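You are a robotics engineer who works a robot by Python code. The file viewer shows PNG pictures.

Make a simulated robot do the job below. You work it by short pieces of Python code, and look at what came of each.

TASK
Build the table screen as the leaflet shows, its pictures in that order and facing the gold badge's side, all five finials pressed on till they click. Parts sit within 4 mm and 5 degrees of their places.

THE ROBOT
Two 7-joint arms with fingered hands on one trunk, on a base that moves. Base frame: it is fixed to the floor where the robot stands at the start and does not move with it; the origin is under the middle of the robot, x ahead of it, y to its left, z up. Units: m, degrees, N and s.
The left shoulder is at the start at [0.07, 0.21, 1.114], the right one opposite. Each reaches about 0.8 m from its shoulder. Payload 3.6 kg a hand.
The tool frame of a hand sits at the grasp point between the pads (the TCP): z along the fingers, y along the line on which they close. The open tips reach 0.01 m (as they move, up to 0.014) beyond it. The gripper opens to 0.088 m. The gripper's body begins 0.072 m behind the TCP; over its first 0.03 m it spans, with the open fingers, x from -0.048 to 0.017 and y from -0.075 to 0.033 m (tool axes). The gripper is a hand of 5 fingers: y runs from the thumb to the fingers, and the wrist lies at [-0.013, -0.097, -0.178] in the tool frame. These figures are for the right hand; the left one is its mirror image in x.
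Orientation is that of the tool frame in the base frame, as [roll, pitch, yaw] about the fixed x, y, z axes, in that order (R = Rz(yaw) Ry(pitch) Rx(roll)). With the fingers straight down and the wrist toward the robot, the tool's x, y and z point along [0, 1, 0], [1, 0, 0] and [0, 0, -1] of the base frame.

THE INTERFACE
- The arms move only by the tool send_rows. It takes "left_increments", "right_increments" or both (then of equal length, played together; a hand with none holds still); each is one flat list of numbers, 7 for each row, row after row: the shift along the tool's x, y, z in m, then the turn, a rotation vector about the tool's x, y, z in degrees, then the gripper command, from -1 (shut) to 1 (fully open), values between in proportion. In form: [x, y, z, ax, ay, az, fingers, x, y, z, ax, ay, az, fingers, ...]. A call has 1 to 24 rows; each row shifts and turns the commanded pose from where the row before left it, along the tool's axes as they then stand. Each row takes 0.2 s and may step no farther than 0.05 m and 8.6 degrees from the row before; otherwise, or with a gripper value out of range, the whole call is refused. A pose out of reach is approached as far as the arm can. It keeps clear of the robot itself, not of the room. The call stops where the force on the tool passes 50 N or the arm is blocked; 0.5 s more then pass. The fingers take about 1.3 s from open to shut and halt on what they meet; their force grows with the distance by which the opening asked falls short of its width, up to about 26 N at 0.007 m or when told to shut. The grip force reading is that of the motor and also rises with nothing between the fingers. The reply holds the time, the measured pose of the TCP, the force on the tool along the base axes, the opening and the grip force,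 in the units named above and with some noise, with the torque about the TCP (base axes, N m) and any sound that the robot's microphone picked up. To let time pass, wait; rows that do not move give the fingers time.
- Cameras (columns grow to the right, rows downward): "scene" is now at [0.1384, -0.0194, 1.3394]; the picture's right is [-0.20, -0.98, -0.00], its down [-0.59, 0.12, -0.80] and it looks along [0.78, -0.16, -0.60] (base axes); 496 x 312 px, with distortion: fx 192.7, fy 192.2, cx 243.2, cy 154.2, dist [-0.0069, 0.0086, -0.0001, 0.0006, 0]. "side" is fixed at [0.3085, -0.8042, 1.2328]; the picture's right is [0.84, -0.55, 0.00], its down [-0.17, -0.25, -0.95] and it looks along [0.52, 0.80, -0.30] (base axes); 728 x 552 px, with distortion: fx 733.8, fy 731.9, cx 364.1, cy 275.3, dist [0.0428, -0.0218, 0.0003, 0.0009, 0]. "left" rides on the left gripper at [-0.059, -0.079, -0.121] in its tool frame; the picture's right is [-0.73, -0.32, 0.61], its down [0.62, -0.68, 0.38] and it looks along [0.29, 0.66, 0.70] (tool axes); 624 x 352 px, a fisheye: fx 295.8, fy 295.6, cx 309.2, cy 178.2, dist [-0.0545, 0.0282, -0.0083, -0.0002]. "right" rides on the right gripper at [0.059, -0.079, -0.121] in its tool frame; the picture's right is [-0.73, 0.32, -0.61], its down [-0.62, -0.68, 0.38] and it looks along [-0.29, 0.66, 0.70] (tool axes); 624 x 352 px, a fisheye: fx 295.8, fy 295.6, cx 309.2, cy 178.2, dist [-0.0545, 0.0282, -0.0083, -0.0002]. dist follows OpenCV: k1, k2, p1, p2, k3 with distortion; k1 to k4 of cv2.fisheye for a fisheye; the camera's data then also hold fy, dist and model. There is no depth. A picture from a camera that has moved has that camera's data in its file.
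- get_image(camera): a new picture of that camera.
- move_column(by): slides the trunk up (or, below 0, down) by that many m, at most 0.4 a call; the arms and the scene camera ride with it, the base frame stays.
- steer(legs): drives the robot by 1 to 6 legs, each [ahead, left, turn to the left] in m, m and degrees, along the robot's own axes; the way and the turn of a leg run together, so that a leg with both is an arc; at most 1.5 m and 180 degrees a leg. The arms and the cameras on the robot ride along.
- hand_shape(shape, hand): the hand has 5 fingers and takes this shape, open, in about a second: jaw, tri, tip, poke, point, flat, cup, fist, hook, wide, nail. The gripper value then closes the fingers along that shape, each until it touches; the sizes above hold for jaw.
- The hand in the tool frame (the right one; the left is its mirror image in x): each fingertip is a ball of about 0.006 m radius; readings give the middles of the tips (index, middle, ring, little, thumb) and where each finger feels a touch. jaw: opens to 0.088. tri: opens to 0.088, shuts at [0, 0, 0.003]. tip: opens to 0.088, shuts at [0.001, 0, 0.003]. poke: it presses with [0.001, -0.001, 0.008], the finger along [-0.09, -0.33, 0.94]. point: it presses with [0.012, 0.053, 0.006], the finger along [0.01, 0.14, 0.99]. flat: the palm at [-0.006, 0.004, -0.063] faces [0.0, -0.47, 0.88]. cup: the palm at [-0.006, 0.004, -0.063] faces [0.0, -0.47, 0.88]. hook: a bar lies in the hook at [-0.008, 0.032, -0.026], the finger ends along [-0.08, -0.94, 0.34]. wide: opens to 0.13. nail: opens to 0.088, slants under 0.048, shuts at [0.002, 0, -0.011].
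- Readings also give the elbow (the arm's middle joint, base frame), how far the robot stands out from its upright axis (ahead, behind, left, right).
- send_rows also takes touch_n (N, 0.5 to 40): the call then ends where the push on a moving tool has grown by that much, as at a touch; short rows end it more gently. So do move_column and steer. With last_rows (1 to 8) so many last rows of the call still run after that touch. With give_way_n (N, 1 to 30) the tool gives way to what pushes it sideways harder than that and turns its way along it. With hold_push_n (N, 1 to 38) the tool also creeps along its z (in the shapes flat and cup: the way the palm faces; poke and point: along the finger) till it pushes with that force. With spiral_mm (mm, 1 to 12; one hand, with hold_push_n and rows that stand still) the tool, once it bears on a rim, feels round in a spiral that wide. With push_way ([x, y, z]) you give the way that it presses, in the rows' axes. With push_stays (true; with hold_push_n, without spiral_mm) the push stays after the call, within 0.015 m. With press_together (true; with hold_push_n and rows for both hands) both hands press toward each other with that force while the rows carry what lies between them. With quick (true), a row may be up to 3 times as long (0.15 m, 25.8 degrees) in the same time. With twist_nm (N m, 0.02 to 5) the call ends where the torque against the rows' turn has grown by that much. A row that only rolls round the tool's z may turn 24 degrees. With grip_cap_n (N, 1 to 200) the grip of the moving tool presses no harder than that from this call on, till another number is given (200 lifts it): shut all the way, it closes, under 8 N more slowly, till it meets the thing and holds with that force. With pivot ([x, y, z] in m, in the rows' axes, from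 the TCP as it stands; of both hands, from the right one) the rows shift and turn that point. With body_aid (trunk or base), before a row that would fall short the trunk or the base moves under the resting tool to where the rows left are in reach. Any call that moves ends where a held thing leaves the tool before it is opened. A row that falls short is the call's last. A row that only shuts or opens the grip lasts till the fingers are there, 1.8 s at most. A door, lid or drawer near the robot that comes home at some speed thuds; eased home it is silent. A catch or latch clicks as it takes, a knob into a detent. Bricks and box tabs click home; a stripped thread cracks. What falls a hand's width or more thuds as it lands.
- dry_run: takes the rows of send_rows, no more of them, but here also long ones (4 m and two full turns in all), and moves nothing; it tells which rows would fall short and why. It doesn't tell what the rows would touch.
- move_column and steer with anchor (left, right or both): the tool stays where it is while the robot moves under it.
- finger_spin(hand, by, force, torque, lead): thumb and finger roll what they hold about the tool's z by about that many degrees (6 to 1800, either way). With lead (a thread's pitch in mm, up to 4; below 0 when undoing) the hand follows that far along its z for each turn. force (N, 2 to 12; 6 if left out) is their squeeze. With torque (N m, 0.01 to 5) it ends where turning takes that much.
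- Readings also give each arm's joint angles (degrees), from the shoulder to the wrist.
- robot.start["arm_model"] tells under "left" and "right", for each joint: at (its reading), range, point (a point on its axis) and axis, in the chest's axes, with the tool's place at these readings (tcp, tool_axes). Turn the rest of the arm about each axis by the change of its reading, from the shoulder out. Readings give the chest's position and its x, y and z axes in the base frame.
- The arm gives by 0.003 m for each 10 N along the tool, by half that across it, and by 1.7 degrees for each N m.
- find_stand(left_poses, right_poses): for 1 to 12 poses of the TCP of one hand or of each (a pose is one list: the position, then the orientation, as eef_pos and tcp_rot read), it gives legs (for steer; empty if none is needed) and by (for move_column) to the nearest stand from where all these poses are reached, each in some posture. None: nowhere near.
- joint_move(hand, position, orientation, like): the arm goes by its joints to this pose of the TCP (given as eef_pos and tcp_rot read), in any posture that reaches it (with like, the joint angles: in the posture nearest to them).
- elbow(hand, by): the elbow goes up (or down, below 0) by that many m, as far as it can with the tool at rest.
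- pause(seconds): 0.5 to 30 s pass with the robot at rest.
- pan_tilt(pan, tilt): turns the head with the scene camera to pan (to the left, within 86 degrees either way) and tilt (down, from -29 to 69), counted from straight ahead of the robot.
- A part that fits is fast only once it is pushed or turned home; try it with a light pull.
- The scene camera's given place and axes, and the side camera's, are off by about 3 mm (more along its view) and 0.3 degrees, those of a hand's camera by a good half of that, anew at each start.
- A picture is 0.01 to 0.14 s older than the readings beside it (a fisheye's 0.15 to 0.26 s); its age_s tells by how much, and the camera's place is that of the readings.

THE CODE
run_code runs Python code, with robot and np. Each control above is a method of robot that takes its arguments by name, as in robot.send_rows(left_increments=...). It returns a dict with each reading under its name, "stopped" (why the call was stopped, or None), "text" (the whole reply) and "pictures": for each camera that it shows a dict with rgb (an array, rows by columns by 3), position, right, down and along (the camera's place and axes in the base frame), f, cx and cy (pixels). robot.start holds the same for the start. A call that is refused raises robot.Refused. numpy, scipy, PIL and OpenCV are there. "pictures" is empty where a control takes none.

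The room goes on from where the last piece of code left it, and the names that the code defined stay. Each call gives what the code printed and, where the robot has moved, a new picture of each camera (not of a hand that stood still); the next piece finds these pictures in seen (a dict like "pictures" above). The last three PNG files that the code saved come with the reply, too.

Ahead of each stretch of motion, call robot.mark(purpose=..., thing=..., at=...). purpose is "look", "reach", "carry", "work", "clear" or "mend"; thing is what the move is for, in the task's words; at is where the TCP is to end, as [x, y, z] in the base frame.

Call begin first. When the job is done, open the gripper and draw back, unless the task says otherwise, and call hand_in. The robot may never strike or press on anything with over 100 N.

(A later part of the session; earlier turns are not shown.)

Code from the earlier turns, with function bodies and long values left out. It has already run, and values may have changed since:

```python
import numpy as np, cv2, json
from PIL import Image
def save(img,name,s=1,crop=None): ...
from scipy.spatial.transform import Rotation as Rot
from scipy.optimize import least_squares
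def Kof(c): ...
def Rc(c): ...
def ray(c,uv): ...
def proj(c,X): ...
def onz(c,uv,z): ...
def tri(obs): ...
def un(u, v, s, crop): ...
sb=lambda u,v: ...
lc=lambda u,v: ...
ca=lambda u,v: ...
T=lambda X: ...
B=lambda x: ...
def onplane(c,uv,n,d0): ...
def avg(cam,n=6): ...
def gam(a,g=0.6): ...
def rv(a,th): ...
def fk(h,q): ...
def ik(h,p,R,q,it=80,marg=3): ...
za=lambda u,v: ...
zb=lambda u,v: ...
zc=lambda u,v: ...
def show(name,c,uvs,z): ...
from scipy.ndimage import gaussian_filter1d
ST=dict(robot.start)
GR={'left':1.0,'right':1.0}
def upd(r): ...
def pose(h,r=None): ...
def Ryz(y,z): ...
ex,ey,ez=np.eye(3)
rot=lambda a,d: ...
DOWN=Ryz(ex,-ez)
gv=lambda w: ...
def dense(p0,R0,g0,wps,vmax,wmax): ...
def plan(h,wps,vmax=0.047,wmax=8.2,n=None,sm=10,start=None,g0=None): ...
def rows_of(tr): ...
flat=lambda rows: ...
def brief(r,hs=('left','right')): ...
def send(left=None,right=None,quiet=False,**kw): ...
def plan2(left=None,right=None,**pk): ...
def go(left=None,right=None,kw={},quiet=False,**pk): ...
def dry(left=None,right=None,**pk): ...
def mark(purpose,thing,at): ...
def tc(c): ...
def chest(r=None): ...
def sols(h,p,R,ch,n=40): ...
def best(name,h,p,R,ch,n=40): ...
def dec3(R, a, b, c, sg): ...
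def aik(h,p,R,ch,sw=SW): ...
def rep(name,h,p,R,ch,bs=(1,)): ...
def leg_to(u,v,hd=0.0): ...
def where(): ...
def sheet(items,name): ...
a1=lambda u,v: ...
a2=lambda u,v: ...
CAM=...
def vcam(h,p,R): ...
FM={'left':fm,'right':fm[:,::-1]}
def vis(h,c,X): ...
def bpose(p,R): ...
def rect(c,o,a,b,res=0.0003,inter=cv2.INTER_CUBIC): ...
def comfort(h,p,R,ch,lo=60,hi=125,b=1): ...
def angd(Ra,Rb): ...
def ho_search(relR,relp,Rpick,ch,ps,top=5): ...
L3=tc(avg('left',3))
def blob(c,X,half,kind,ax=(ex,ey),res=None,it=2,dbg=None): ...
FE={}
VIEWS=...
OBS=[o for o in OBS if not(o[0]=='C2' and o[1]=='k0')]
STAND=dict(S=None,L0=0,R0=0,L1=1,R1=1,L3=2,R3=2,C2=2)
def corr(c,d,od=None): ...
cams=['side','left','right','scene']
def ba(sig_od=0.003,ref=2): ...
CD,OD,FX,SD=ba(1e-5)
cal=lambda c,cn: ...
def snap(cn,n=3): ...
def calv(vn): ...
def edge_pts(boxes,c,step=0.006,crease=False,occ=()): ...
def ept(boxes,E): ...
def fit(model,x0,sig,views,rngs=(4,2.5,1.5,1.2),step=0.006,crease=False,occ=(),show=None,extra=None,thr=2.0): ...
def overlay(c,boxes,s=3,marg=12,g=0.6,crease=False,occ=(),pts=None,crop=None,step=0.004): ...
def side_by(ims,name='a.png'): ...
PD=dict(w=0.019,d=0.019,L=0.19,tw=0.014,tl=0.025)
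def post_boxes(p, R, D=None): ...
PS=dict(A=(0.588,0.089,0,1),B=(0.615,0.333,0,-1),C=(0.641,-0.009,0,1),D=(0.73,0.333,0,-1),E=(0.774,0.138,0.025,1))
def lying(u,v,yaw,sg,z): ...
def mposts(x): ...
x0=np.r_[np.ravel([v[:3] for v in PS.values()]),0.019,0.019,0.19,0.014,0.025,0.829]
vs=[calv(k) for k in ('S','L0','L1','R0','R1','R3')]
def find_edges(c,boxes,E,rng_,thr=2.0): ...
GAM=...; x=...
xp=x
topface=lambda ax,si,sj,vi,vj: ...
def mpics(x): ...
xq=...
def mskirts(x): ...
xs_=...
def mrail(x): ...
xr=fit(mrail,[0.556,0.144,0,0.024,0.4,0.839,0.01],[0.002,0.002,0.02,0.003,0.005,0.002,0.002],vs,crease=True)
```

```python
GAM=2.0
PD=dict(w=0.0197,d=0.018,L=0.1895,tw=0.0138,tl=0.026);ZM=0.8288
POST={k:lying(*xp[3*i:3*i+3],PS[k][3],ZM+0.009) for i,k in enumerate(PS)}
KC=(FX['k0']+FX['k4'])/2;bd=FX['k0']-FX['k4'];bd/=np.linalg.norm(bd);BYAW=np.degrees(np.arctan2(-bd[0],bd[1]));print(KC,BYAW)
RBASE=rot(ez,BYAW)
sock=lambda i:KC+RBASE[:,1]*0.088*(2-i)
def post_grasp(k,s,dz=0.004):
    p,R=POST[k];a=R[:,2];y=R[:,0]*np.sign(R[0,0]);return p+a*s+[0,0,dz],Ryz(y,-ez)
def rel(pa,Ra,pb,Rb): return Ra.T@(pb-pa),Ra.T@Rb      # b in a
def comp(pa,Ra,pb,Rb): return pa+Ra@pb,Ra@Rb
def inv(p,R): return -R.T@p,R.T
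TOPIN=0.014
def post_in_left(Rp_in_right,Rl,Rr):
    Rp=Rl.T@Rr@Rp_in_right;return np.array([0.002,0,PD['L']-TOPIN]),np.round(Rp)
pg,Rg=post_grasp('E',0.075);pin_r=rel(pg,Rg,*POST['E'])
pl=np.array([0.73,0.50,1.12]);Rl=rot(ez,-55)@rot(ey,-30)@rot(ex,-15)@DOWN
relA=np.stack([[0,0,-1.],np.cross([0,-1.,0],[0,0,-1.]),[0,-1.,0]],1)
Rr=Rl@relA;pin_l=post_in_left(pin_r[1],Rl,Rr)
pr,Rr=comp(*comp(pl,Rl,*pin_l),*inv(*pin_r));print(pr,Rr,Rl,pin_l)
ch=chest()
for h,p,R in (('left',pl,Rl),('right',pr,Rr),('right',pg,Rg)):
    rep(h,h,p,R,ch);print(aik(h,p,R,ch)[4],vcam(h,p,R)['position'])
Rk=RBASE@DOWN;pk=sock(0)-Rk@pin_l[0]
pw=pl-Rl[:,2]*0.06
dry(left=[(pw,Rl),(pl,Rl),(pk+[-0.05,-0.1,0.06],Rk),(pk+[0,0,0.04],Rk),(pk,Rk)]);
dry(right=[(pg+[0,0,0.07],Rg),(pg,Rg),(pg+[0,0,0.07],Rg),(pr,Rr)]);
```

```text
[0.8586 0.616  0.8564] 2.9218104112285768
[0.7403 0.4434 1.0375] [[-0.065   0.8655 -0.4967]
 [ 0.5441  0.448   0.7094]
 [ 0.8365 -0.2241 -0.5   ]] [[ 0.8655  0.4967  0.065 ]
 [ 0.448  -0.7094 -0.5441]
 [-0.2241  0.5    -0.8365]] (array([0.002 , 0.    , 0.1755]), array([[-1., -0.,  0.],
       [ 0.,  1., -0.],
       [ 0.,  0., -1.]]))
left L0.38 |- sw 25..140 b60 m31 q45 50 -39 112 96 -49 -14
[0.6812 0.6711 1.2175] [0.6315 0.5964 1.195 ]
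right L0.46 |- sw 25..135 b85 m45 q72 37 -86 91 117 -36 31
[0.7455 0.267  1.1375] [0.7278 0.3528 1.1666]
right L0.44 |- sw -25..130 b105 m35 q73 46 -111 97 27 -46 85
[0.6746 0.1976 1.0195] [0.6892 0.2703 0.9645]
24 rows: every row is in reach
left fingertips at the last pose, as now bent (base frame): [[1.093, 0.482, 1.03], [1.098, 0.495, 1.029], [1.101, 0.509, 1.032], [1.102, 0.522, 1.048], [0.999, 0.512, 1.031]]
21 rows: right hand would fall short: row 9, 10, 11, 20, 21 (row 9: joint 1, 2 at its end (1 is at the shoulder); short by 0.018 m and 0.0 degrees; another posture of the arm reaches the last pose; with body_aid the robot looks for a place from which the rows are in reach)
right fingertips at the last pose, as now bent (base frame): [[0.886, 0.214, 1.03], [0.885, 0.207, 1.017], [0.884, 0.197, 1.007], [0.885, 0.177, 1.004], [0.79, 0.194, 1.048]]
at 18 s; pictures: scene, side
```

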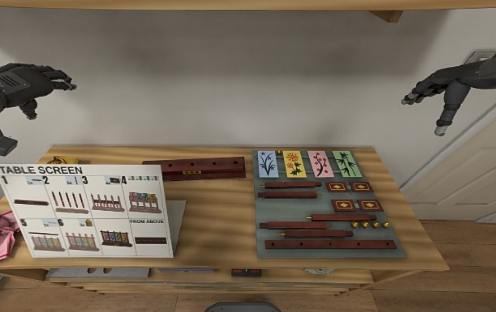

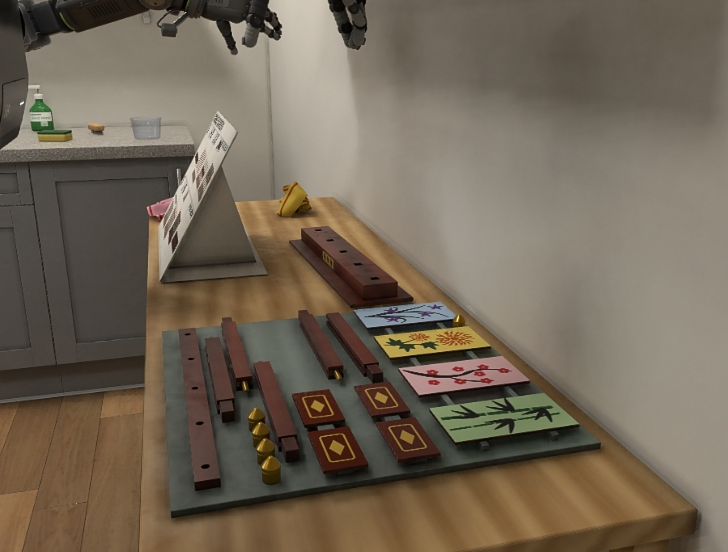

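```python
def qat(h,p,R,sw,b=1):
    Q,El,M,L,W=aik(h,p,R,chest(),np.array([sw*1.0]));return Q[b,0]
def jpath(h,q1,n=7):
    c,Rch=chest();q0=np.array(ST[h+'_joint angles'])
    return np.array([np.r_[Rch@x+c,Rch@P_[5]+c,Rch@P_[3]+c] for x,R,P_,_ in (fk(h,q0+(q1-q0)*t) for t in np.linspace(0,1,n))])
def jmove(h,p,R,q):
    p_,o_=bpose(p,R);r=upd(robot.joint_move(hand=h,position=p_,orientation=o_,like=[float(x) for x in q]));brief(r,[h]);return r
ppre=pg+[0,0,0.10];q1=qat('right',ppre,Rg,100);J=jpath('right',q1);print(q1,J.round(2))
if J[:,2].min()>0.93 and J[:,0].max()<0.9 and not ((J[:,3]>0.7)&(J[:,5]>1.31)).any():
    mark('reach','post',ppre);jmove('right',ppre,Rg,q1)
    Ra=snap('right')
    side_by([overlay(Ra,mposts(xp),3,crop=(200,0,624,352),pts=[pg])])
```

```text
[  82.2938   52.9381 -105.9664  108.9208   39.9515  -55.1681   75.1225] [[ 0.67  0.06  1.24  0.58  0.05  1.41  0.32 -0.08  1.37]
 [ 0.69  0.02  1.18  0.59  0.    1.35  0.31 -0.1   1.31]
 [ 0.7   0.02  1.11  0.61 -0.    1.28  0.33 -0.1   1.26]
 [ 0.72  0.06  1.05  0.63  0.03  1.22  0.37 -0.09  1.22]
 [ 0.74  0.12  1.    0.66  0.08  1.18  0.41 -0.08  1.2 ]
 [ 0.76  0.18  0.96  0.67  0.15  1.14  0.46 -0.05  1.2 ]
 [ 0.77  0.21  0.94  0.67  0.2   1.12  0.51 -0.02  1.22]]
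t=21.7 stop=None
 r p=[0.7713 0.2137 0.941 ] y=[ 1.     0.023 -0.005] z=[-0.005  0.003 -1.   ] F=[-0.8 -0.4  0.6] w=0.0878 gf=0.0 el=[ 0.506 -0.026  1.204] q=[  78   54 -100  110   40  -58   73]
 {'stops so far': 1}
at 22 s; pictures: scene, right, side, a.png
```

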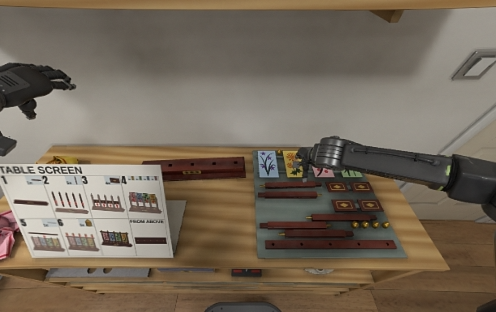

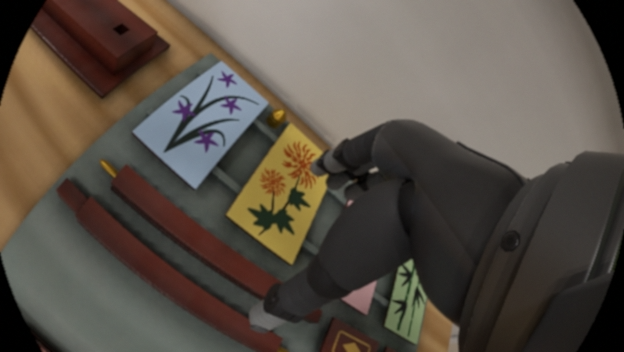

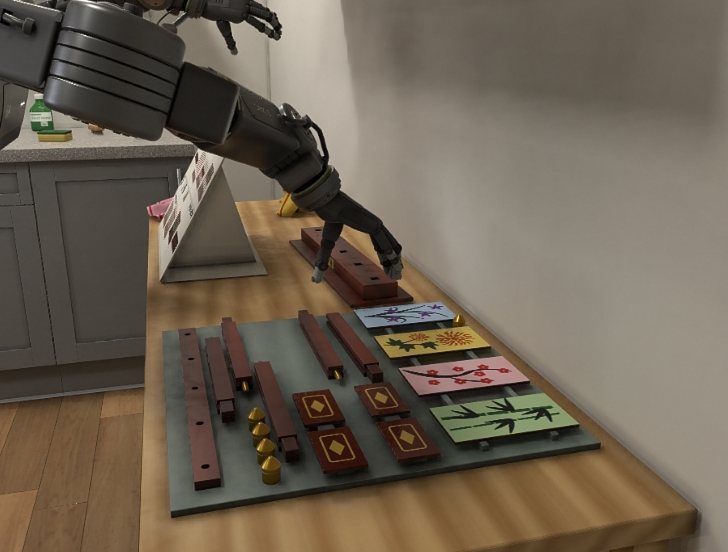

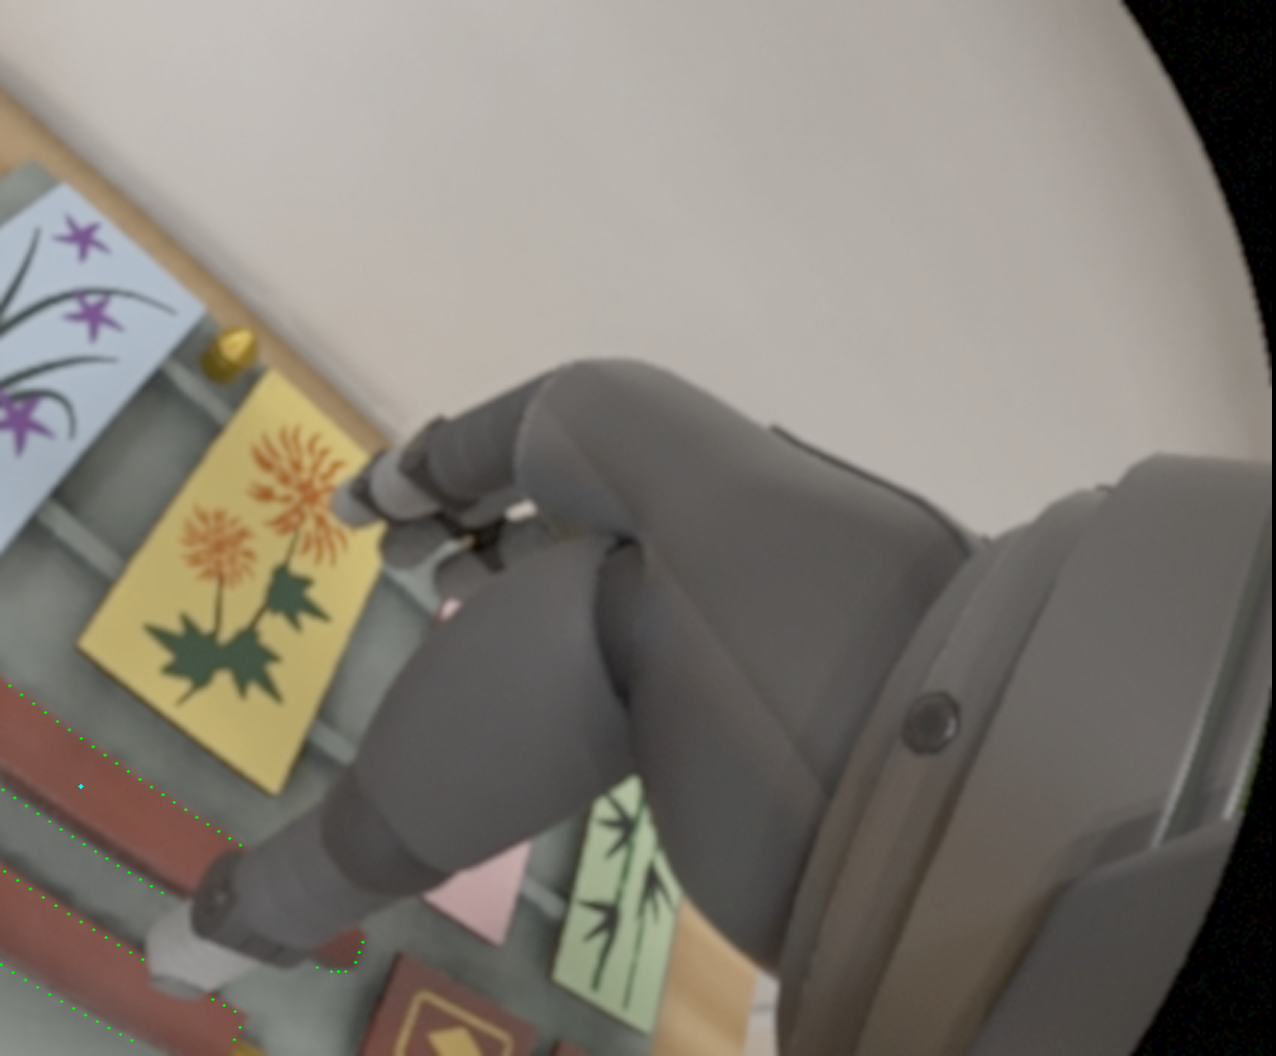

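```python
def zoom(c,cr,s,g=0.55): return cv2.resize(gam(c['rgb'],g)[cr[1]:cr[3],cr[0]:cr[2]],None,fx=s,fy=s,interpolation=cv2.INTER_CUBIC)
k4=sock(4);im=rect(Ra,k4-RBASE[:,0]*0.015-RBASE[:,1]*0.015,RBASE[:,0]*0.03,RBASE[:,1]*0.03,0.0001)
side_by([zoom(Ra,(50,150,190,260),5),gam(im,0.5)])
def msock(x,ii=range(5)):
    R=rv(ez,x[3]);return [(np.array(x[:3])+R[:,1]*0.088*(2-i)-[0,0,0.0001],R,np.array([x[4]/2,x[5]/2,0.0001]),topface) for i in ii]
for c in (Ra,calv('L3'),calv('L1')):
    y=fit(msock,[*KC,np.radians(BYAW),0.015,0.015],[0.002,0.002,1e-5,0.002,0.002,0.002],[c],step=0.002,rngs=(2.5,2,1.5));print(y,fit.info)
```

```text
[0.8604 0.6143 0.8564 0.0512 0.0146 0.0144] [(28, 0.04)]
[0.8586 0.6158 0.8564 0.0537 0.0145 0.0145] [(112, 0.08)]
[0.8609 0.6165 0.8564 0.0512 0.0156 0.0146] [(28, 0.04)]
at 22 s; pictures: a.png
```

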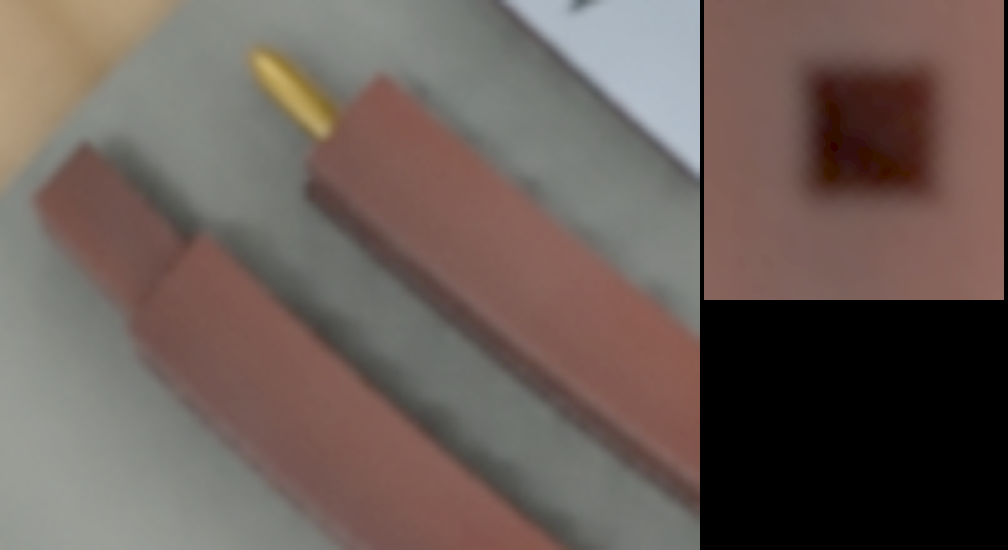

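```python
def quadfit(c,ce,hs,z,yaw=0):
    def m(x):
        b=[]
        for j,(ax,sg) in enumerate([(0,1),(0,-1),(1,1),(1,-1)]):
            R=rv(ez,yaw+x[4+j]);p=np.array([ce[0],ce[1],z])+rv(ez,yaw)[:,ax]*sg*(hs[ax]+x[j]);h_=np.array([hs[0]-0.002,hs[1]-0.002,1e-5]);h_[ax]=1e-5
            b.append((p,R,h_,(lambda a:(lambda ax_,si,sj,vi,vj:ax_==a and si==1 and sj==1))(1-ax)))
        return b
    x=fit(m,np.zeros(8),[0.003]*4+[0.03]*4,[c],step=0.004,rngs=(3,2,1.5));b=m(x);E=fit.M[0][0] if fit.M[0] else np.zeros((0,5))
    cnt=[(E[:,0]==j).sum()/int(2*(hs[1-j//2]-0.002)/0.004) for j in range(4)];out={}
    for i in (0,1):
        for j in (2,3):
            if min(cnt[i],cnt[j])>0.8:
                A=np.array([b[i][1][:2,0],b[j][1][:2,1]]);out[(i,j-2)]=np.r_[np.linalg.solve(A,[A[0]@b[i][0][:2],A[1]@b[j][0][:2]]),z]
    return out
def add_view(vn,c,feats,pics=()):
    VIEWS[vn]=(c['raw'],c['name']);STAND[vn]=None if c['name']=='side' else 2
    OBS[:]=[o for o in OBS if not(o[0]==vn and (o[1] in feats or o[1][0]=='p'))]
    for k in feats:
        X=FX[k]
        if k[0]=='k':
            i=int(k[1]);y=fit(lambda x:msock(x,[i]),[*KC[:2],X[2],np.radians(BYAW),0.0145,0.0145],[0.003,0.003,1e-6,1e-6,0.001,0.001],[c],step=0.002,rngs=(3,2,1.5));Y=msock(y,[i])[0][0]+[0,0,0.0001]
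        else:Y=blob(c,X,FE[k][1],FE[k][2])
        OBS.append((vn,k,proj(c,Y)))
    for i in pics:
        for ij,Y in quadfit(c,xq[3*i:3*i+2],xq[12:14]/2,xq[14],xq[3*i+2]).items():
            k='p%d%d%d'%(i,*ij);FE.setdefault(k,(Y,0,''));OBS.append((vn,k,proj(c,Y)))
for vn,pp in dict(S=[1,2,3],L0=[0,1,2,3],R0=[2,3],L1=[0,1,2],R1=[0,1,2],R3=[0,1,2,3]).items():
    s_=STAND[vn];add_view(vn,calv(vn),[],pp);STAND[vn]=s_
add_view('Ra',Ra,['k4'],[0,1])
def ba(verbose=True):
    keys=list(FE);vs=list(VIEWS);nv=len(vs)
    unp=lambda x:(x[:24].reshape(4,6),x[24:24+6*nv].reshape(-1,6),x[24+6*nv:].reshape(-1,3))
    X0=np.array([FE[k][0] for k in keys]);ob={vn:[o for o in OBS if o[0]==vn] for vn in vs}
    pre={vn:([keys.index(o[1]) for o in b],np.array([o[2] for o in b]),np.array([{'h':.35,'p':.35}.get(o[1][0],.15) for o in b])[:,None]) for vn,b in ob.items() if b}
    def f(x,ret=False):
        D,N,dX=unp(x);X=X0+dX;res=[];per={}
        for j,vn in enumerate(vs):
            if vn not in pre:continue
            c,cn=VIEWS[vn];c=corr(c,D[cams.index(cn)]+N[j]);e=proj(c,X[pre[vn][0]])-pre[vn][1];per[vn]=e;res.append((e/pre[vn][2]).ravel())
        if ret:return per
        sD=np.array([[.003,.003,.005,.005,.005,.005],[.0016]*3+[.003]*3,[.0016]*3+[.003]*3,[.003,.003,.005,.005,.005,.005]])
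        res+=[(D/sD).ravel(),(N/np.array([SN[0]]*3+[SN[1]]*3)).ravel(),(dX/0.02).ravel()]
        for g in 'hkdp':
            ii=[i for i,k in enumerate(keys) if k[0]==g];res.append((X[ii,2]-X[ii,2].mean())/1e-4)
            if g in 'hk':res+=[(np.diff(X[ii],2,axis=0)/5e-5).ravel(),[(np.linalg.norm(X[ii[0]]-X[ii[4]])-0.352)/1e-4]]
        return np.concatenate(res)
    s=least_squares(f,np.zeros(24+6*nv+3*len(keys)),x_scale=1e-3,loss='soft_l1',f_scale=2,max_nfev=12)
    D,N,dX=unp(s.x);sd=unp(np.sqrt(np.diag(np.linalg.inv(s.jac.T@s.jac))));FXn=dict(zip(keys,X0+dX))
    if verbose:
        print('cost %.1f'%s.cost,{k:round(float(np.sqrt((e**2).mean())),2) for k,e in f(s.x,True).items()})
        for i,cn in enumerate(cams[:3]):print(cn,(D[i]*1000).round(1),(sd[0][i]*1000).round(1))
        print('N rms',(N.std(0)*1000).round(2),'k0,k4',FXn['k0'],FXn['k4'],sd[2][keys.index('k4')])
    return dict(zip(cams,D)),FXn
for SN in ((0.00003,0.0001),(0.0003,0.001)):
    CD2,FX2=ba()
print(rel(*pose('right'),Ra['raw']['position'],Rc(Ra['raw']))[0],angd(rel(*pose('right'),Ra['raw']['position'],Rc(Ra['raw']))[1],CAM['right'][1]))
print(rel(*pose('left'),L3['position'],Rc(L3))[0],angd(rel(*pose('left'),L3['position'],Rc(L3))[1],CAM['left'][1]))
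```

```text
cost 162.7 {'S': 0.12, 'L0': 0.24, 'R0': 0.18, 'L1': 0.43, 'R1': 0.22, 'L3': 0.18, 'R3': 0.15, 'C2': 0.24, 'Ra': 0.26}
side [-5.5  1.5  2.8 -1.2  3.2  2.5] [1.  0.8 1.  0.7 0.9 1.1]
left [ 0.8 -1.   2.7  4.3  1.   8. ] [0.8 0.8 0.7 1.2 1.2 1.1]
right [-2.4 -1.6 -1.8 -3.4  2.4  5.2] [0.5 0.6 0.8 0.7 0.7 0.5]
N rms [0.02 0.02 0.   0.11 0.19 0.13] k0,k4 [0.8528 0.7935 0.8557] [0.8696 0.4415 0.8558] [0.0006 0.0005 0.0008]
cost 65.4 {'S': 0.08, 'L0': 0.1, 'R0': 0.1, 'L1': 0.15, 'R1': 0.13, 'L3': 0.11, 'R3': 0.09, 'C2': 0.13, 'Ra': 0.13}
side [-3.2  0.9  1.5 -0.8  0.8  0.6] [1.5 1.2 1.4 1.2 1.5 1.5]
left [-0.2  0.3  1.9  2.   1.3  4.3] [1.  0.9 1.  1.4 1.4 1.5]
right [-1.6 -1.7 -2.1 -0.5  0.9  2.6] [0.9 1.  1.1 1.2 1.3 1.2]
N rms [0.24 0.4  0.09 0.85 1.11 1.45] k0,k4 [0.852  0.7946 0.8565] [0.8691 0.4424 0.8565] [0.001  0.0009 0.001 ]
[ 0.0577 -0.0781 -0.1205] 0.19918944450662748
[-0.0586 -0.08   -0.1225] 0.1929839377343894
at 22 s; pictures: none, as the robot has not moved
```

```python
for i in range(3):
    r=upd(robot.pause(seconds=0.5));c=tc(robot.get_image(camera='right')['pictures']['right'])
    print(pose('right')[0],r['right_tcp_rot'],c['position'],c['along'],c['right'],r['right_joint angles'],chest()[0])
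print(r['right_fingertips'])
```

```text
[0.7713 0.2136 0.9412] [-179.7, -0.2, 73.9] [0.6926 0.2691 1.0623] [ 0.6601 -0.2744 -0.6993] [ 0.3415 -0.7196  0.6047] [78.0, 53.7, -100.1, 110.0, 39.5, -58.1, 73.0] [0.2382 0.4149 1.2552]
[0.7713 0.2136 0.9412] [-179.7, -0.2, 73.9] [0.6926 0.2691 1.0623] [ 0.6601 -0.2744 -0.6994] [ 0.3415 -0.7196  0.6046] [78.0, 53.7, -100.1, 110.0, 39.5, -58.1, 73.0] [0.2382 0.4149 1.2552]
[0.7713 0.2136 0.9412] [-179.7, -0.2, 73.9] [0.6926 0.2692 1.0623] [ 0.6601 -0.2744 -0.6994] [ 0.3415 -0.7196  0.6046] [78.0, 53.7, -100.1, 110.0, 39.6, -58.1, 73.0] [0.2382 0.4149 1.2552]
[[0.005, 0.0486, 0.0024], [-0.0086, 0.0498, 0.0031], [-0.0238, 0.05, 0.0001], [-0.036, 0.0481, -0.0162], [-0.0004, -0.0509, 0.0005]]
at 23 s; pictures: scene, side
```

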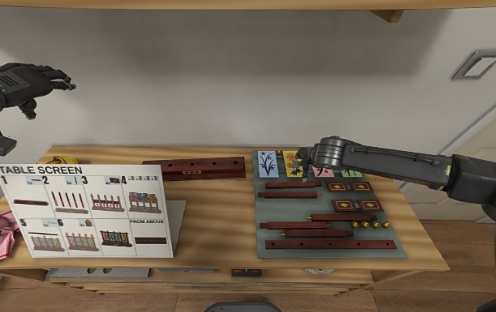

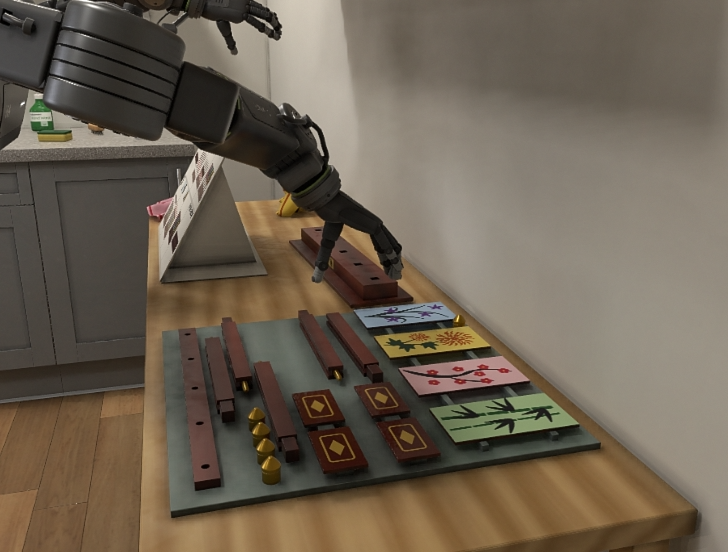

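```python
TP={'L0':pose('left',robot.start),'R0':pose('right',robot.start),
'L1':(np.array([0.5706,0.4514,1.0937]),Ryz([1,-0.01,-0.002],[-0.002,0.002,-1])),'R1':(np.array([0.4394,0.0742,1.0927]),Ryz([1,-0.012,-0.002],[-0.002,0,-1])),
'L3':pose('left'),'R3':(np.array([0.6778,0.0579,1.2346]),Ryz([1,0.002,-0.003],[-0.003,0.002,-1])),'Ra':pose('right')}
NOM={}
for h,sg in (('left',-1),('right',1)):
    M=np.array([[-0.73,0.32*sg,-0.61*sg],[-0.62*sg,-0.68,0.38],[-0.29*sg,0.66,0.70]]).T;u_,s_,vt=np.linalg.svd(M);NOM[h]=(np.array([0.059*sg,-0.079,-0.121]),u_@vt)
for vn,(p,R) in TP.items():
    c,h=VIEWS[vn];a,b=rel(p,R,c['position'],Rc(c))
    print(vn,((a-NOM[h][0])*1000).round(1),(Rot.from_matrix(b@NOM[h][1].T).as_rotvec()*1000).round(1),'world',(R@(a-NOM[h][0])*1000).round(1))
V0=dict(VIEWS)
for vn,(p,R) in TP.items():
    c,h=V0[vn];c=dict(c);M=R@NOM[h][1];c.update(position=p+R@NOM[h][0],right=M[:,0],down=M[:,1],along=M[:,2]);VIEWS[vn]=(c,h)
for SN in ((0.00003,0.0001),(0.0003,0.001)): ba()
VIEWS.update(V0)
```

```text
L0 [ 0.6 -1.5  1.1] [-1.4  2.4  2.4] world [-1.6  0.1 -1.1]
R0 [ 1.1 -1.4 -0.9] [-1.  -0.1 -3.8] world [-1.7  0.6  0.9]
L1 [-0.4 -1.1 -0.7] [-0.4  0.3  3.6] world [-1.1 -0.4  0.7]
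R1 [ 0.1 -1.4 -1.5] [-0.2  0.8 -2.5] world [-1.4  0.1  1.5]
L3 [ 0.4 -1.  -1.5] [-2.3 -1.4  1.5] world [-1.5  0.2  1. ]
R3 [1.  0.3 1.3] [-0.5 -3.8 -2.1] world [ 0.3  1.  -1.3]
Ra [-1.2  0.9  0.7] [-0.5 -2.4 -1.4] world [ 0.9 -1.2 -0.7]
cost 168.0 {'S': 0.09, 'L0': 0.21, 'R0': 0.24, 'L1': 0.38, 'R1': 0.35, 'L3': 0.1, 'R3': 0.2, 'C2': 0.22, 'Ra': 0.27}
side [-2.8  1.7  2.  -0.7  1.   0.8] [1.  0.9 1.  0.7 0.8 1.1]
left [0.1 0.3 1.2 4.6 1.  7.7] [0.8 0.7 0.8 1.1 1.2 1. ]
right [-1.3 -1.  -1.8  1.7  0.8  0.7] [0.4 0.6 0.9 0.7 0.8 0.6]
N rms [0.02 0.02 0.01 0.12 0.38 0.06] k0,k4 [0.8524 0.7952 0.8557] [0.8699 0.4437 0.8557] [0.0006 0.0005 0.0008]
cost 40.0 {'S': 0.07, 'L0': 0.08, 'R0': 0.11, 'L1': 0.09, 'R1': 0.15, 'L3': 0.14, 'R3': 0.09, 'C2': 0.14, 'Ra': 0.15}
side [-0.9  1.7  1.4 -0.5 -0.5 -0.4] [1.3 1.1 1.3 1.2 1.4 1.5]
left [-0.3  0.1  1.1  3.7  2.8  5.6] [1.  0.9 1.  1.3 1.4 1.4]
right [-1.3 -0.5 -1.6  3.5  2.  -0.1] [0.8 0.8 1.  1.2 1.3 1.1]
N rms [0.08 0.18 0.3  0.44 0.78 0.66] k0,k4 [0.8516 0.7943 0.8562] [0.8696 0.4428 0.8562] [0.0009 0.0008 0.001 ]
at 23 s; pictures: none, as the robot has not moved
```

```python
def from_tcp(c,h,pR):
    p,R=pR;c=dict(c);M=R@NOM[h][1];c.update(position=p+R@NOM[h][0],right=M[:,0],down=M[:,1],along=M[:,2],tcp=(p,R));return c
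for vn,pR in TP.items(): VIEWS[vn]=(from_tcp(V0[vn][0],V0[vn][1],pR),V0[vn][1])
SN=(0.0004,0.001);CD,FX=ba(False)
def snap(cn,n=3):
    c=tc(avg(cn,n))
    if cn in NOM:c=from_tcp(c,cn,pose(cn))
    k=cal(c,cn);k['raw']=c;k['name']=cn;return k
for h in NOM: CAM[h]=(NOM[h][0]+NOM[h][1]@CD[h][:3],NOM[h][1]@Rot.from_rotvec(CD[h][3:]).as_matrix())
vs=[calv(k) for k in ('S','L0','L1','R0','R1','R3','Ra')]
xp=fit(mposts,xp,[0.005,0.005,0.03]*5+[0.002]*6,vs,rngs=(2.5,1.8,1.5));print(fit.info,xp[:15].reshape(5,3),xp[15:])
xq=fit(mpics,xq,[0.005,0.005,0.02]*4+[0.003]*3,vs,rngs=(2.5,1.5));print(xq)
xs_=fit(mskirts,xs_,[0.002,0.002,0.02]*4+[0.003]*3+[0.001],vs[:6],rngs=(2.5,1.5));print(xs_)
xr=fit(mrail,xr,[0.002,0.002,0.02,0.003,0.005,0.002,0.002],vs[:6],crease=True,rngs=(2.5,1.5));print(xr)
POST={k:lying(*xp[3*i:3*i+3],PS[k][3],ZM+0.009) for i,k in enumerate(PS)}
KC=(FX['k0']+FX['k4'])/2;bd=FX['k0']-FX['k4'];BYAW=np.degrees(np.arctan2(-bd[0],bd[1]));RBASE=rot(ez,BYAW);print(KC,BYAW)
pg,Rg=post_grasp('E',0.075)
mark('reach','post',pg)
r=go(left=[(pl-Rl[:,2]*0.06,Rl,gv(0.045))],right=[(pg+[0,0,0.06],Rg,gv(0.030)),(pg+[0,0,0.028],Rg,gv(0.030))])
print(r['right_fingertips'],r['left_fingertips'])
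```

```text
[(396, 0.29), (399, 0.64), (361, 0.59), (285, 0.48), (375, 0.17), (404, 0.2), (135, 0.27)] [[ 0.5876  0.0914 -0.0037]
 [ 0.6152  0.3322 -0.0045]
 [ 0.6405 -0.007  -0.0063]
 [ 0.7285  0.3321 -0.0029]
 [ 0.7735  0.1403  0.0289]] [0.0194 0.0178 0.1885 0.0136 0.0263 0.83  ]
[ 0.8784  0.3105 -0.0019  0.878   0.2003 -0.0011  0.8778  0.0904 -0.0032  0.8773 -0.0197 -0.004   0.1429  0.076   0.84  ]
[ 0.687   0.0577 -0.0041  0.6866 -0.0343 -0.0064  0.762   0.0575 -0.0042  0.7615 -0.0346 -0.006   0.0452  0.0765  0.84    0.0037]
[ 0.5566  0.1443 -0.0044  0.0235  0.399   0.8405  0.0112]
[0.8608 0.6197 0.8561] 2.902653186080987
t=25.8 stop=None
 l p=[0.724  0.5336 1.1694] y=[ 0.497 -0.709  0.5  ] z=[ 0.063 -0.546 -0.836] F=[-0.5  0.7  0.3] w=0.0443 gf=0.1 el=[0.454 0.893 1.253] q=[ 88  67 -85 114 130 -32 -28]
 r p=[0.7713 0.2143 0.8709] y=[1.    0.031 0.003] z=[ 0.003  0.002 -1.   ] F=[-0.  -0.9  0.6] w=0.0318 gf=0.2 el=[ 0.51  -0.011  1.17 ] q=[  70   50 -102  103   30  -52   78]
 {"left joints allow a turn about the tool's z of": [70.0, -10.0], "right joints allow a turn about the tool's z of": [120.0, -40.0], 'stops so far': 1}
[[0.0051, 0.0213, 0.0037], [-0.0094, 0.0209, 0.003], [-0.0228, 0.0227, -0.0005], [-0.036, 0.0233, -0.0099], [-0.0002, -0.0208, 0.0025]] [[-0.0057, 0.0279, 0.0023], [0.0088, 0.0293, 0.0031], [0.0232, 0.029, 0.0007], [0.0357, 0.0305, -0.0101], [0.0002, -0.0289, 0.0032]]
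at 26 s; pictures: scene, right, left, side
```

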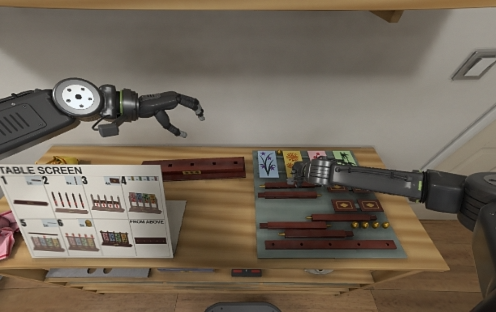

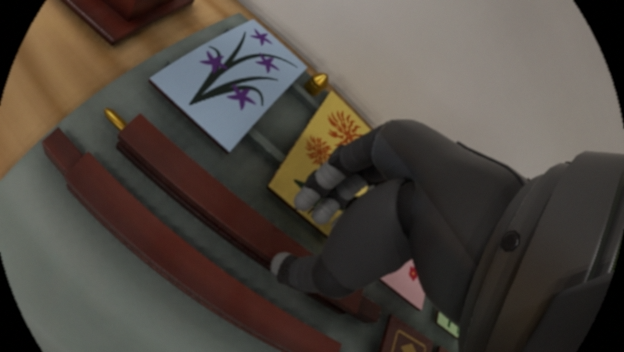

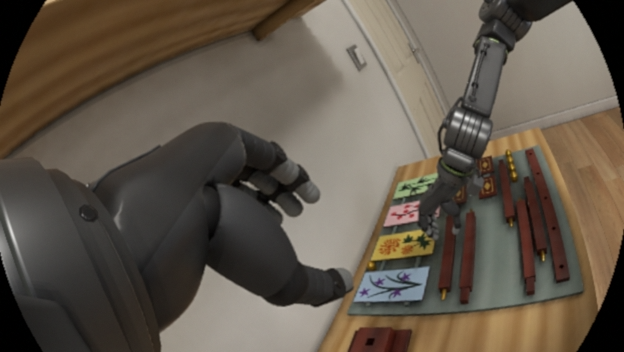

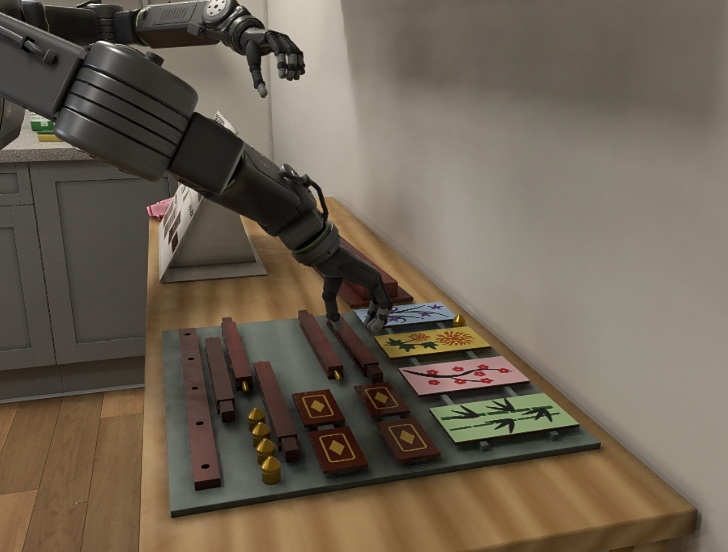

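```python
ZM=0.8293
def refit_post(k,views,show=False):
    p,R=POST[k];sg=PS[k][3];a=R[:,2]*sg
    m=lambda x:post_boxes(*lying(x[0],x[1],x[2],sg,ZM+0.009))
    occ=[b for j in POST if j!=k for b in post_boxes(*POST[j])]
    x0=[p[0],p[1],np.arctan2(-a[0],a[1])]
    x=fit(m,x0,[0.002,0.002,0.01],views,rngs=(5,3,2),occ=occ);print('refit',k,((x-x0)*1000).round(1),fit.info)
    POST[k]=lying(x[0],x[1],x[2],sg,ZM+0.009)
Rb=snap('right');Rb['mask']=FM['right'].copy();Rb['mask'][230:,260:]=0
refit_post('E',[Rb])
pg,Rg=post_grasp('E',0.075,dz=0.003);print(pg)
def line(h,p,R=None,n=None,g=None,step=0.01):
    p0,R0=pose(h);R=R0 if R is None else R;p=np.array(p,float)
    n=n or max(1,int(np.ceil(np.linalg.norm(p-p0)/step)));r=Rot.from_matrix(R0.T@R).as_rotvec()
    g0=GR[h];g=g0 if g is None else g
    return rows_of([(p0+(p-p0)*t,R0@Rot.from_rotvec(r*t).as_matrix(),g0+(g-g0)*t) for t in np.linspace(0,1,n+1)])
def grip(h,g,**kw): return send(**{h:[[0,0,0,0,0,0,g]]},**kw)
r=send(right=line('right',pg,Rg,n=5),touch_n=5)
if not r['stopped']:
    r=grip('right',-1);print(r['text'][r['text'].find('right_eef'):r['text'].find('trunk')])
```

```text
refit E [-0.3 -1.5 -2.5] [(42, 0.15)]
[0.7712 0.2138 0.8413]
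t=27.5 stop=None
 r p=[0.7721 0.215  0.8404] y=[ 1.     0.031 -0.002] z=[-0.001 -0.009 -1.   ] F=[0.3 1.  0.1] w=0.0318 gf=0.0 el=[ 0.516 -0.004  1.161] q=[  68   48 -104   98   26  -49   81]
 {"right joints allow a turn about the tool's z of": [120.0, -40.0], 'stops so far': 1}
t=28.9 stop=None
 r p=[0.7721 0.2152 0.8402] y=[ 1.     0.031 -0.002] z=[-0.001 -0.009 -1.   ] F=[ 0.6 -0.2 -0.8] w=0.0156 gf=26.5 el=[ 0.516 -0.004  1.161] q=[  68   47 -104   98   26  -49   81]
 {'left_mean force': [0.08, -0.1, -0.09], 'right_mean force': [-0.08, -0.07, -0.03], 'right_touch': [[0.0049, 0.0083, 0.0009], [-0.0089, 0.0069, 0.0018], None, [-0.0363, 0.0057, -0.0049], [0.0, -0.0122, 0.0012]], "right joints allow a turn about the tool's z of": [120.0, -40.0], 'stops so far': 1}
right_eef_pos: [0.8011, -0.0255, 0.8402]
right_tcp_rot: [-179.9, 0.5, 74.4]
right_wrist_force: [0.5, -0.4, -0.8]
right_mean force: [-0.08, -0.07, -0.03]
right_torque: [-0.07, -0.01, 0.02]
right_gripper_width: 0.0156
right_finger_force: 26.5
right_shape: jaw
right_fingertips: [[0.0057, 0.0106, 0.0027], [-0.0094, 0.0107, 0.0033], [-0.0226, 0.0123, 0.0006], [-0.0361, 0.007, -0.0109], [-0.0002, -0.0166, 0.0014]]
right_touch: [[0.0049, 0.0083, 0.0009], [-0.0089, 0.0069, 0.0018], -, [-0.0363, 0.0057, -0.0049], [0.0, -0.0122, 0.0012]]
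right_joint angles: [67.7, 47.4, -104.2, 98.5, 26.3, -49.1, 80.8]
right_elbow: [0.4916, -0.1583, 1.1612]
right joints allow a turn about the tool's z of: [120.0, -40.0]
at 29 s; pictures: scene, right, side
```

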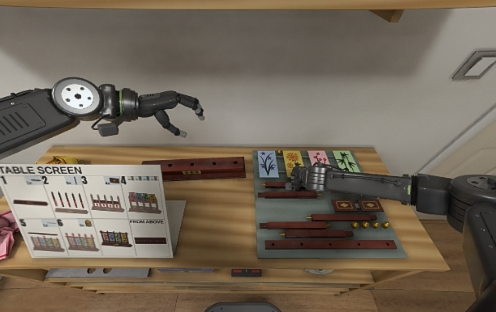

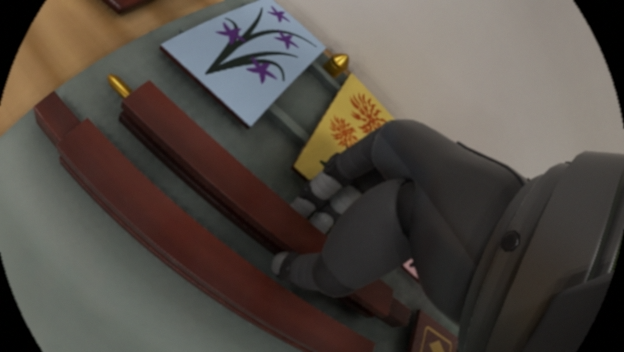

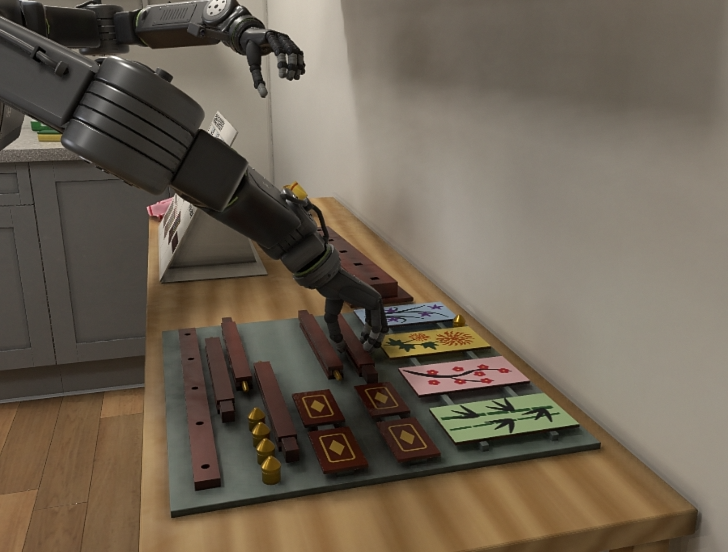

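```python
def brief(r,hs=('left','right')):
    s='t=%.1f stop=%s'%(r['clock'],r['stopped'])
    known=set(robot.start.keys())
    ex_={k:v for k,v in r.items() if k not in known and 'joints allow' not in k and k!='stops so far' and not(k.endswith('mean force') and k.split('_')[0] not in hs) and not(k.endswith('_touch'))}
    for h in hs:
        p,R=pose(h,r)
        tch=''.join('x' if t is not None else '-' for t in r.get(h+'_touch',[]))
        s+='\n %s p=%s y=%s z=%s F=%s w=%.4f gf=%.0f %s el=%s q=%s'%(h[0],p,R[:,1].round(3),R[:,2].round(3),T(r[h+'_wrist_force']).round(1),r[h+'_gripper_width'],r[h+'_finger_force'],tch,T(r[h+'_elbow']).round(2),' '.join('%.0f'%x for x in r[h+'_joint angles']))
    if ex_: s+='\n '+str(ex_)
    print(s)
def handmask(c,h,w):
    # free pixels of a hand camera: all but the hand itself (capsules from the fingertip readings)
    m=np.zeros((352,624),np.uint8);cv2.circle(m,(309,178),305,1,-1)
    poly=np.array([(0,150),(90,175),(200,115),(240,118),(262,140),(262,200),(290,235),(300,290),(270,300),(225,275),(190,310),(160,352),(0,352)])
    if h=='right':poly=np.c_[623-poly[:,0],poly[:,1]]
    cv2.fillPoly(m,[poly],0);p,R=c['tcp'];tips=proj(c,np.array(ST[h+'_fingertips'])@R.T+p)
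    fx=lambda a:(a[0] if h=='left' else 623-a[0],a[1])
    for i,t in enumerate(tips):
        cv2.line(m,tuple(np.round(t).astype(int)),fx((230,150) if i<4 else (265,255)),0,38 if i<4 else 44)
    return m
def hs(h,n=3):
    c=snap(h,n);c['mask']=handmask(c,h,0);return c
def fit_part(boxf,p0,R0,views,sig=(0.002,0.002,0.003,0.02,0.02,0.03),pivot=np.zeros(3),rngs=(6,4,2.5,1.5),**kw):
    def P_(x):
        R=R0@Rot.from_rotvec(x[3:]).as_matrix();return p0+R0@(x[:3]+pivot)-R@pivot,R
    x=fit(lambda x:boxf(*P_(x)),np.zeros(6),sig,views,rngs=rngs,**kw)
    print('fit d',(x[:3]*1000).round(1),np.degrees(x[3:]).round(2),'sd',(fit.sd[:3]*1000).round(2),np.degrees(fit.sd[3:]).round(2),fit.info)
    return P_(x)
pin_r=rel(*pose('right'),*POST['E']);pin_r=(pin_r[0]*[1,0,1]+[0,-0.003,0],pin_r[1]);print(pin_r)
pr,Rr=comp(*comp(pl,Rl,*pin_l),*inv(*pin_r))
mark('carry','post',pr)
p0,R0_=pose('right')
r=go(right=[(p0+[0,0,0.06],R0_,None,0.6),(pr,Rr)])
Rv=hs('right');Lv=hs('left');Sv=snap('side')
pp=fit_part(post_boxes,*comp(*pose('right'),*pin_r),[Rv],pivot=np.array([0,0,0.075]));print(rel(*pose('right'),*pp))
side_by([overlay(Rv,post_boxes(*pp),2),overlay(Lv,post_boxes(*pp),2),overlay(Sv,post_boxes(*pp),3)])
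```

```text
(array([-0.0764, -0.003 ,  0.0026]), array([[ 0.005 , -0.0087,  0.9999],
       [-1.    , -0.0017,  0.005 ],
       [ 0.0017, -1.    , -0.0087]]))
t=31.8 stop=None
 r p=[0.7413 0.444  1.0388] y=[ 0.865  0.45  -0.22 ] z=[-0.496  0.703 -0.509] F=[-0.5 -0.6 -0.1] w=0.0107 gf=26 xxxxx el=[0.55 0.04 1.17] q=70 36 -82 92 111 -38 35
fit d [ 0.7  1.4 -2.3] [-3.8   0.17  2.86] sd [0.19 0.24 0.31] [0.29 0.2  1.68] [(54, 0.25)]
(array([-0.0785, -0.0036,  0.0062]), array([[-0.    , -0.0752,  0.9972],
       [-0.9988,  0.0479,  0.0036],
       [-0.048 , -0.996 , -0.0751]]))
at 32 s; pictures: scene, right, side, a.png
```

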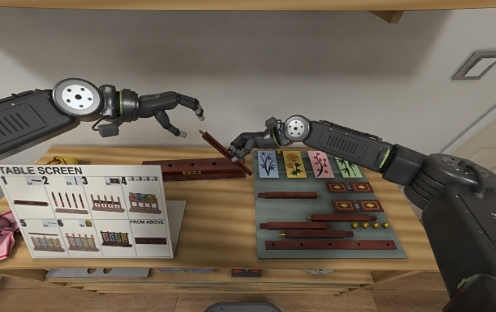

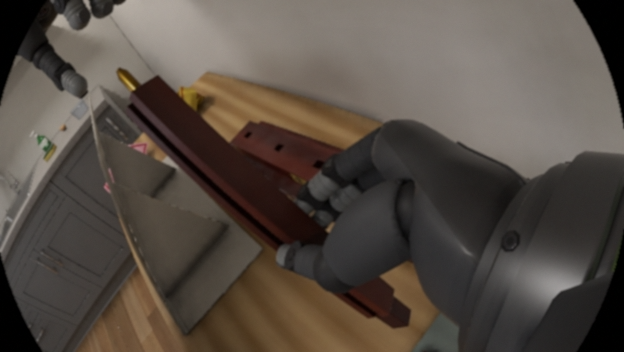

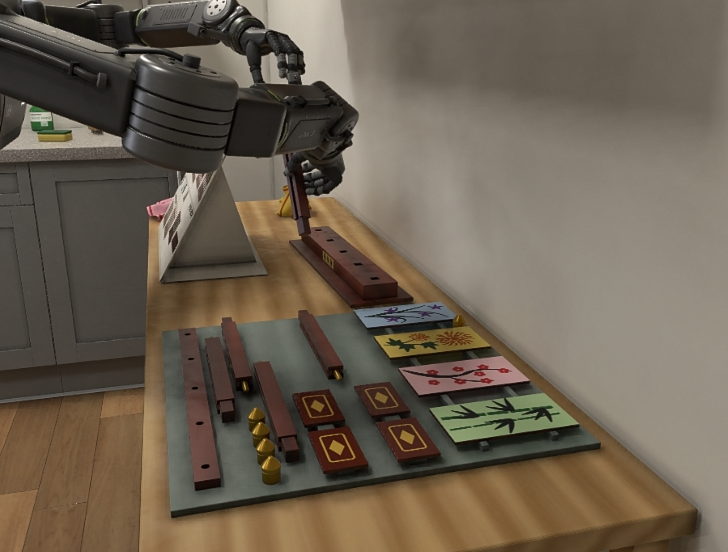

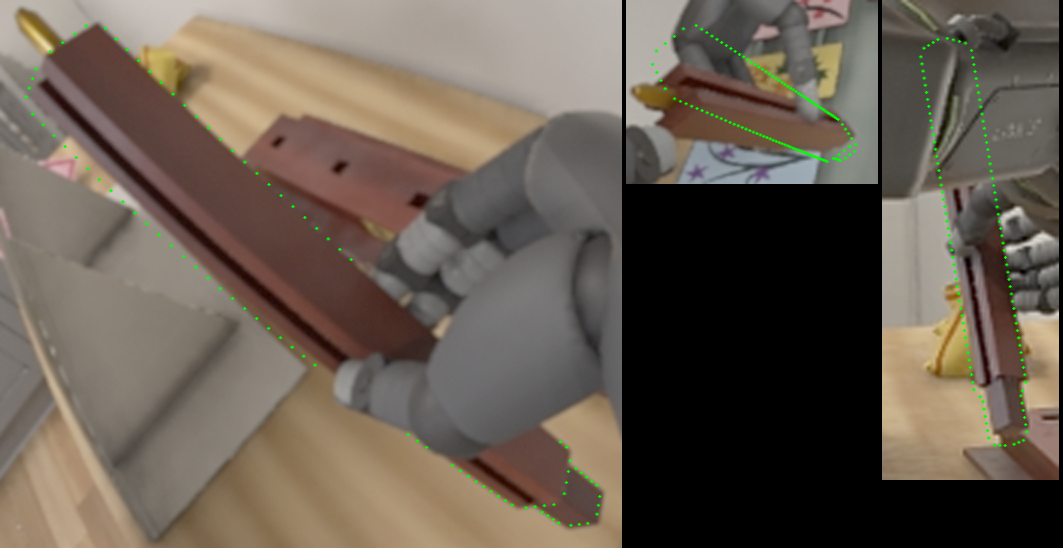

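```python
print(ST['right_fingertips'],ST['right_touch'])
side_by([zoom(Lv,(330,240,470,340),6,0.6),zoom(Rv,(105,55,205,155),6,0.45)],'a.png')
side_by([zoom(Rv,(320,250,420,335),6,0.45),zoom(Sv,(275,150,335,245),6,0.5)],'b.png')
```

```text
[[0.0066, 0.0096, 0.0035], [-0.0074, 0.0102, 0.003], [-0.0234, 0.011, 0.0002], [-0.0356, 0.0069, -0.0097], [0.0001, -0.0153, 0.0023]] [[0.0069, 0.0083, 0.002], [-0.0077, 0.007, 0.0014], [-0.0228, 0.0077, -0.0005], [-0.038, 0.0069, -0.005], [-0.0005, -0.0117, 0.0008]]
at 32 s; pictures: a.png, b.png
```

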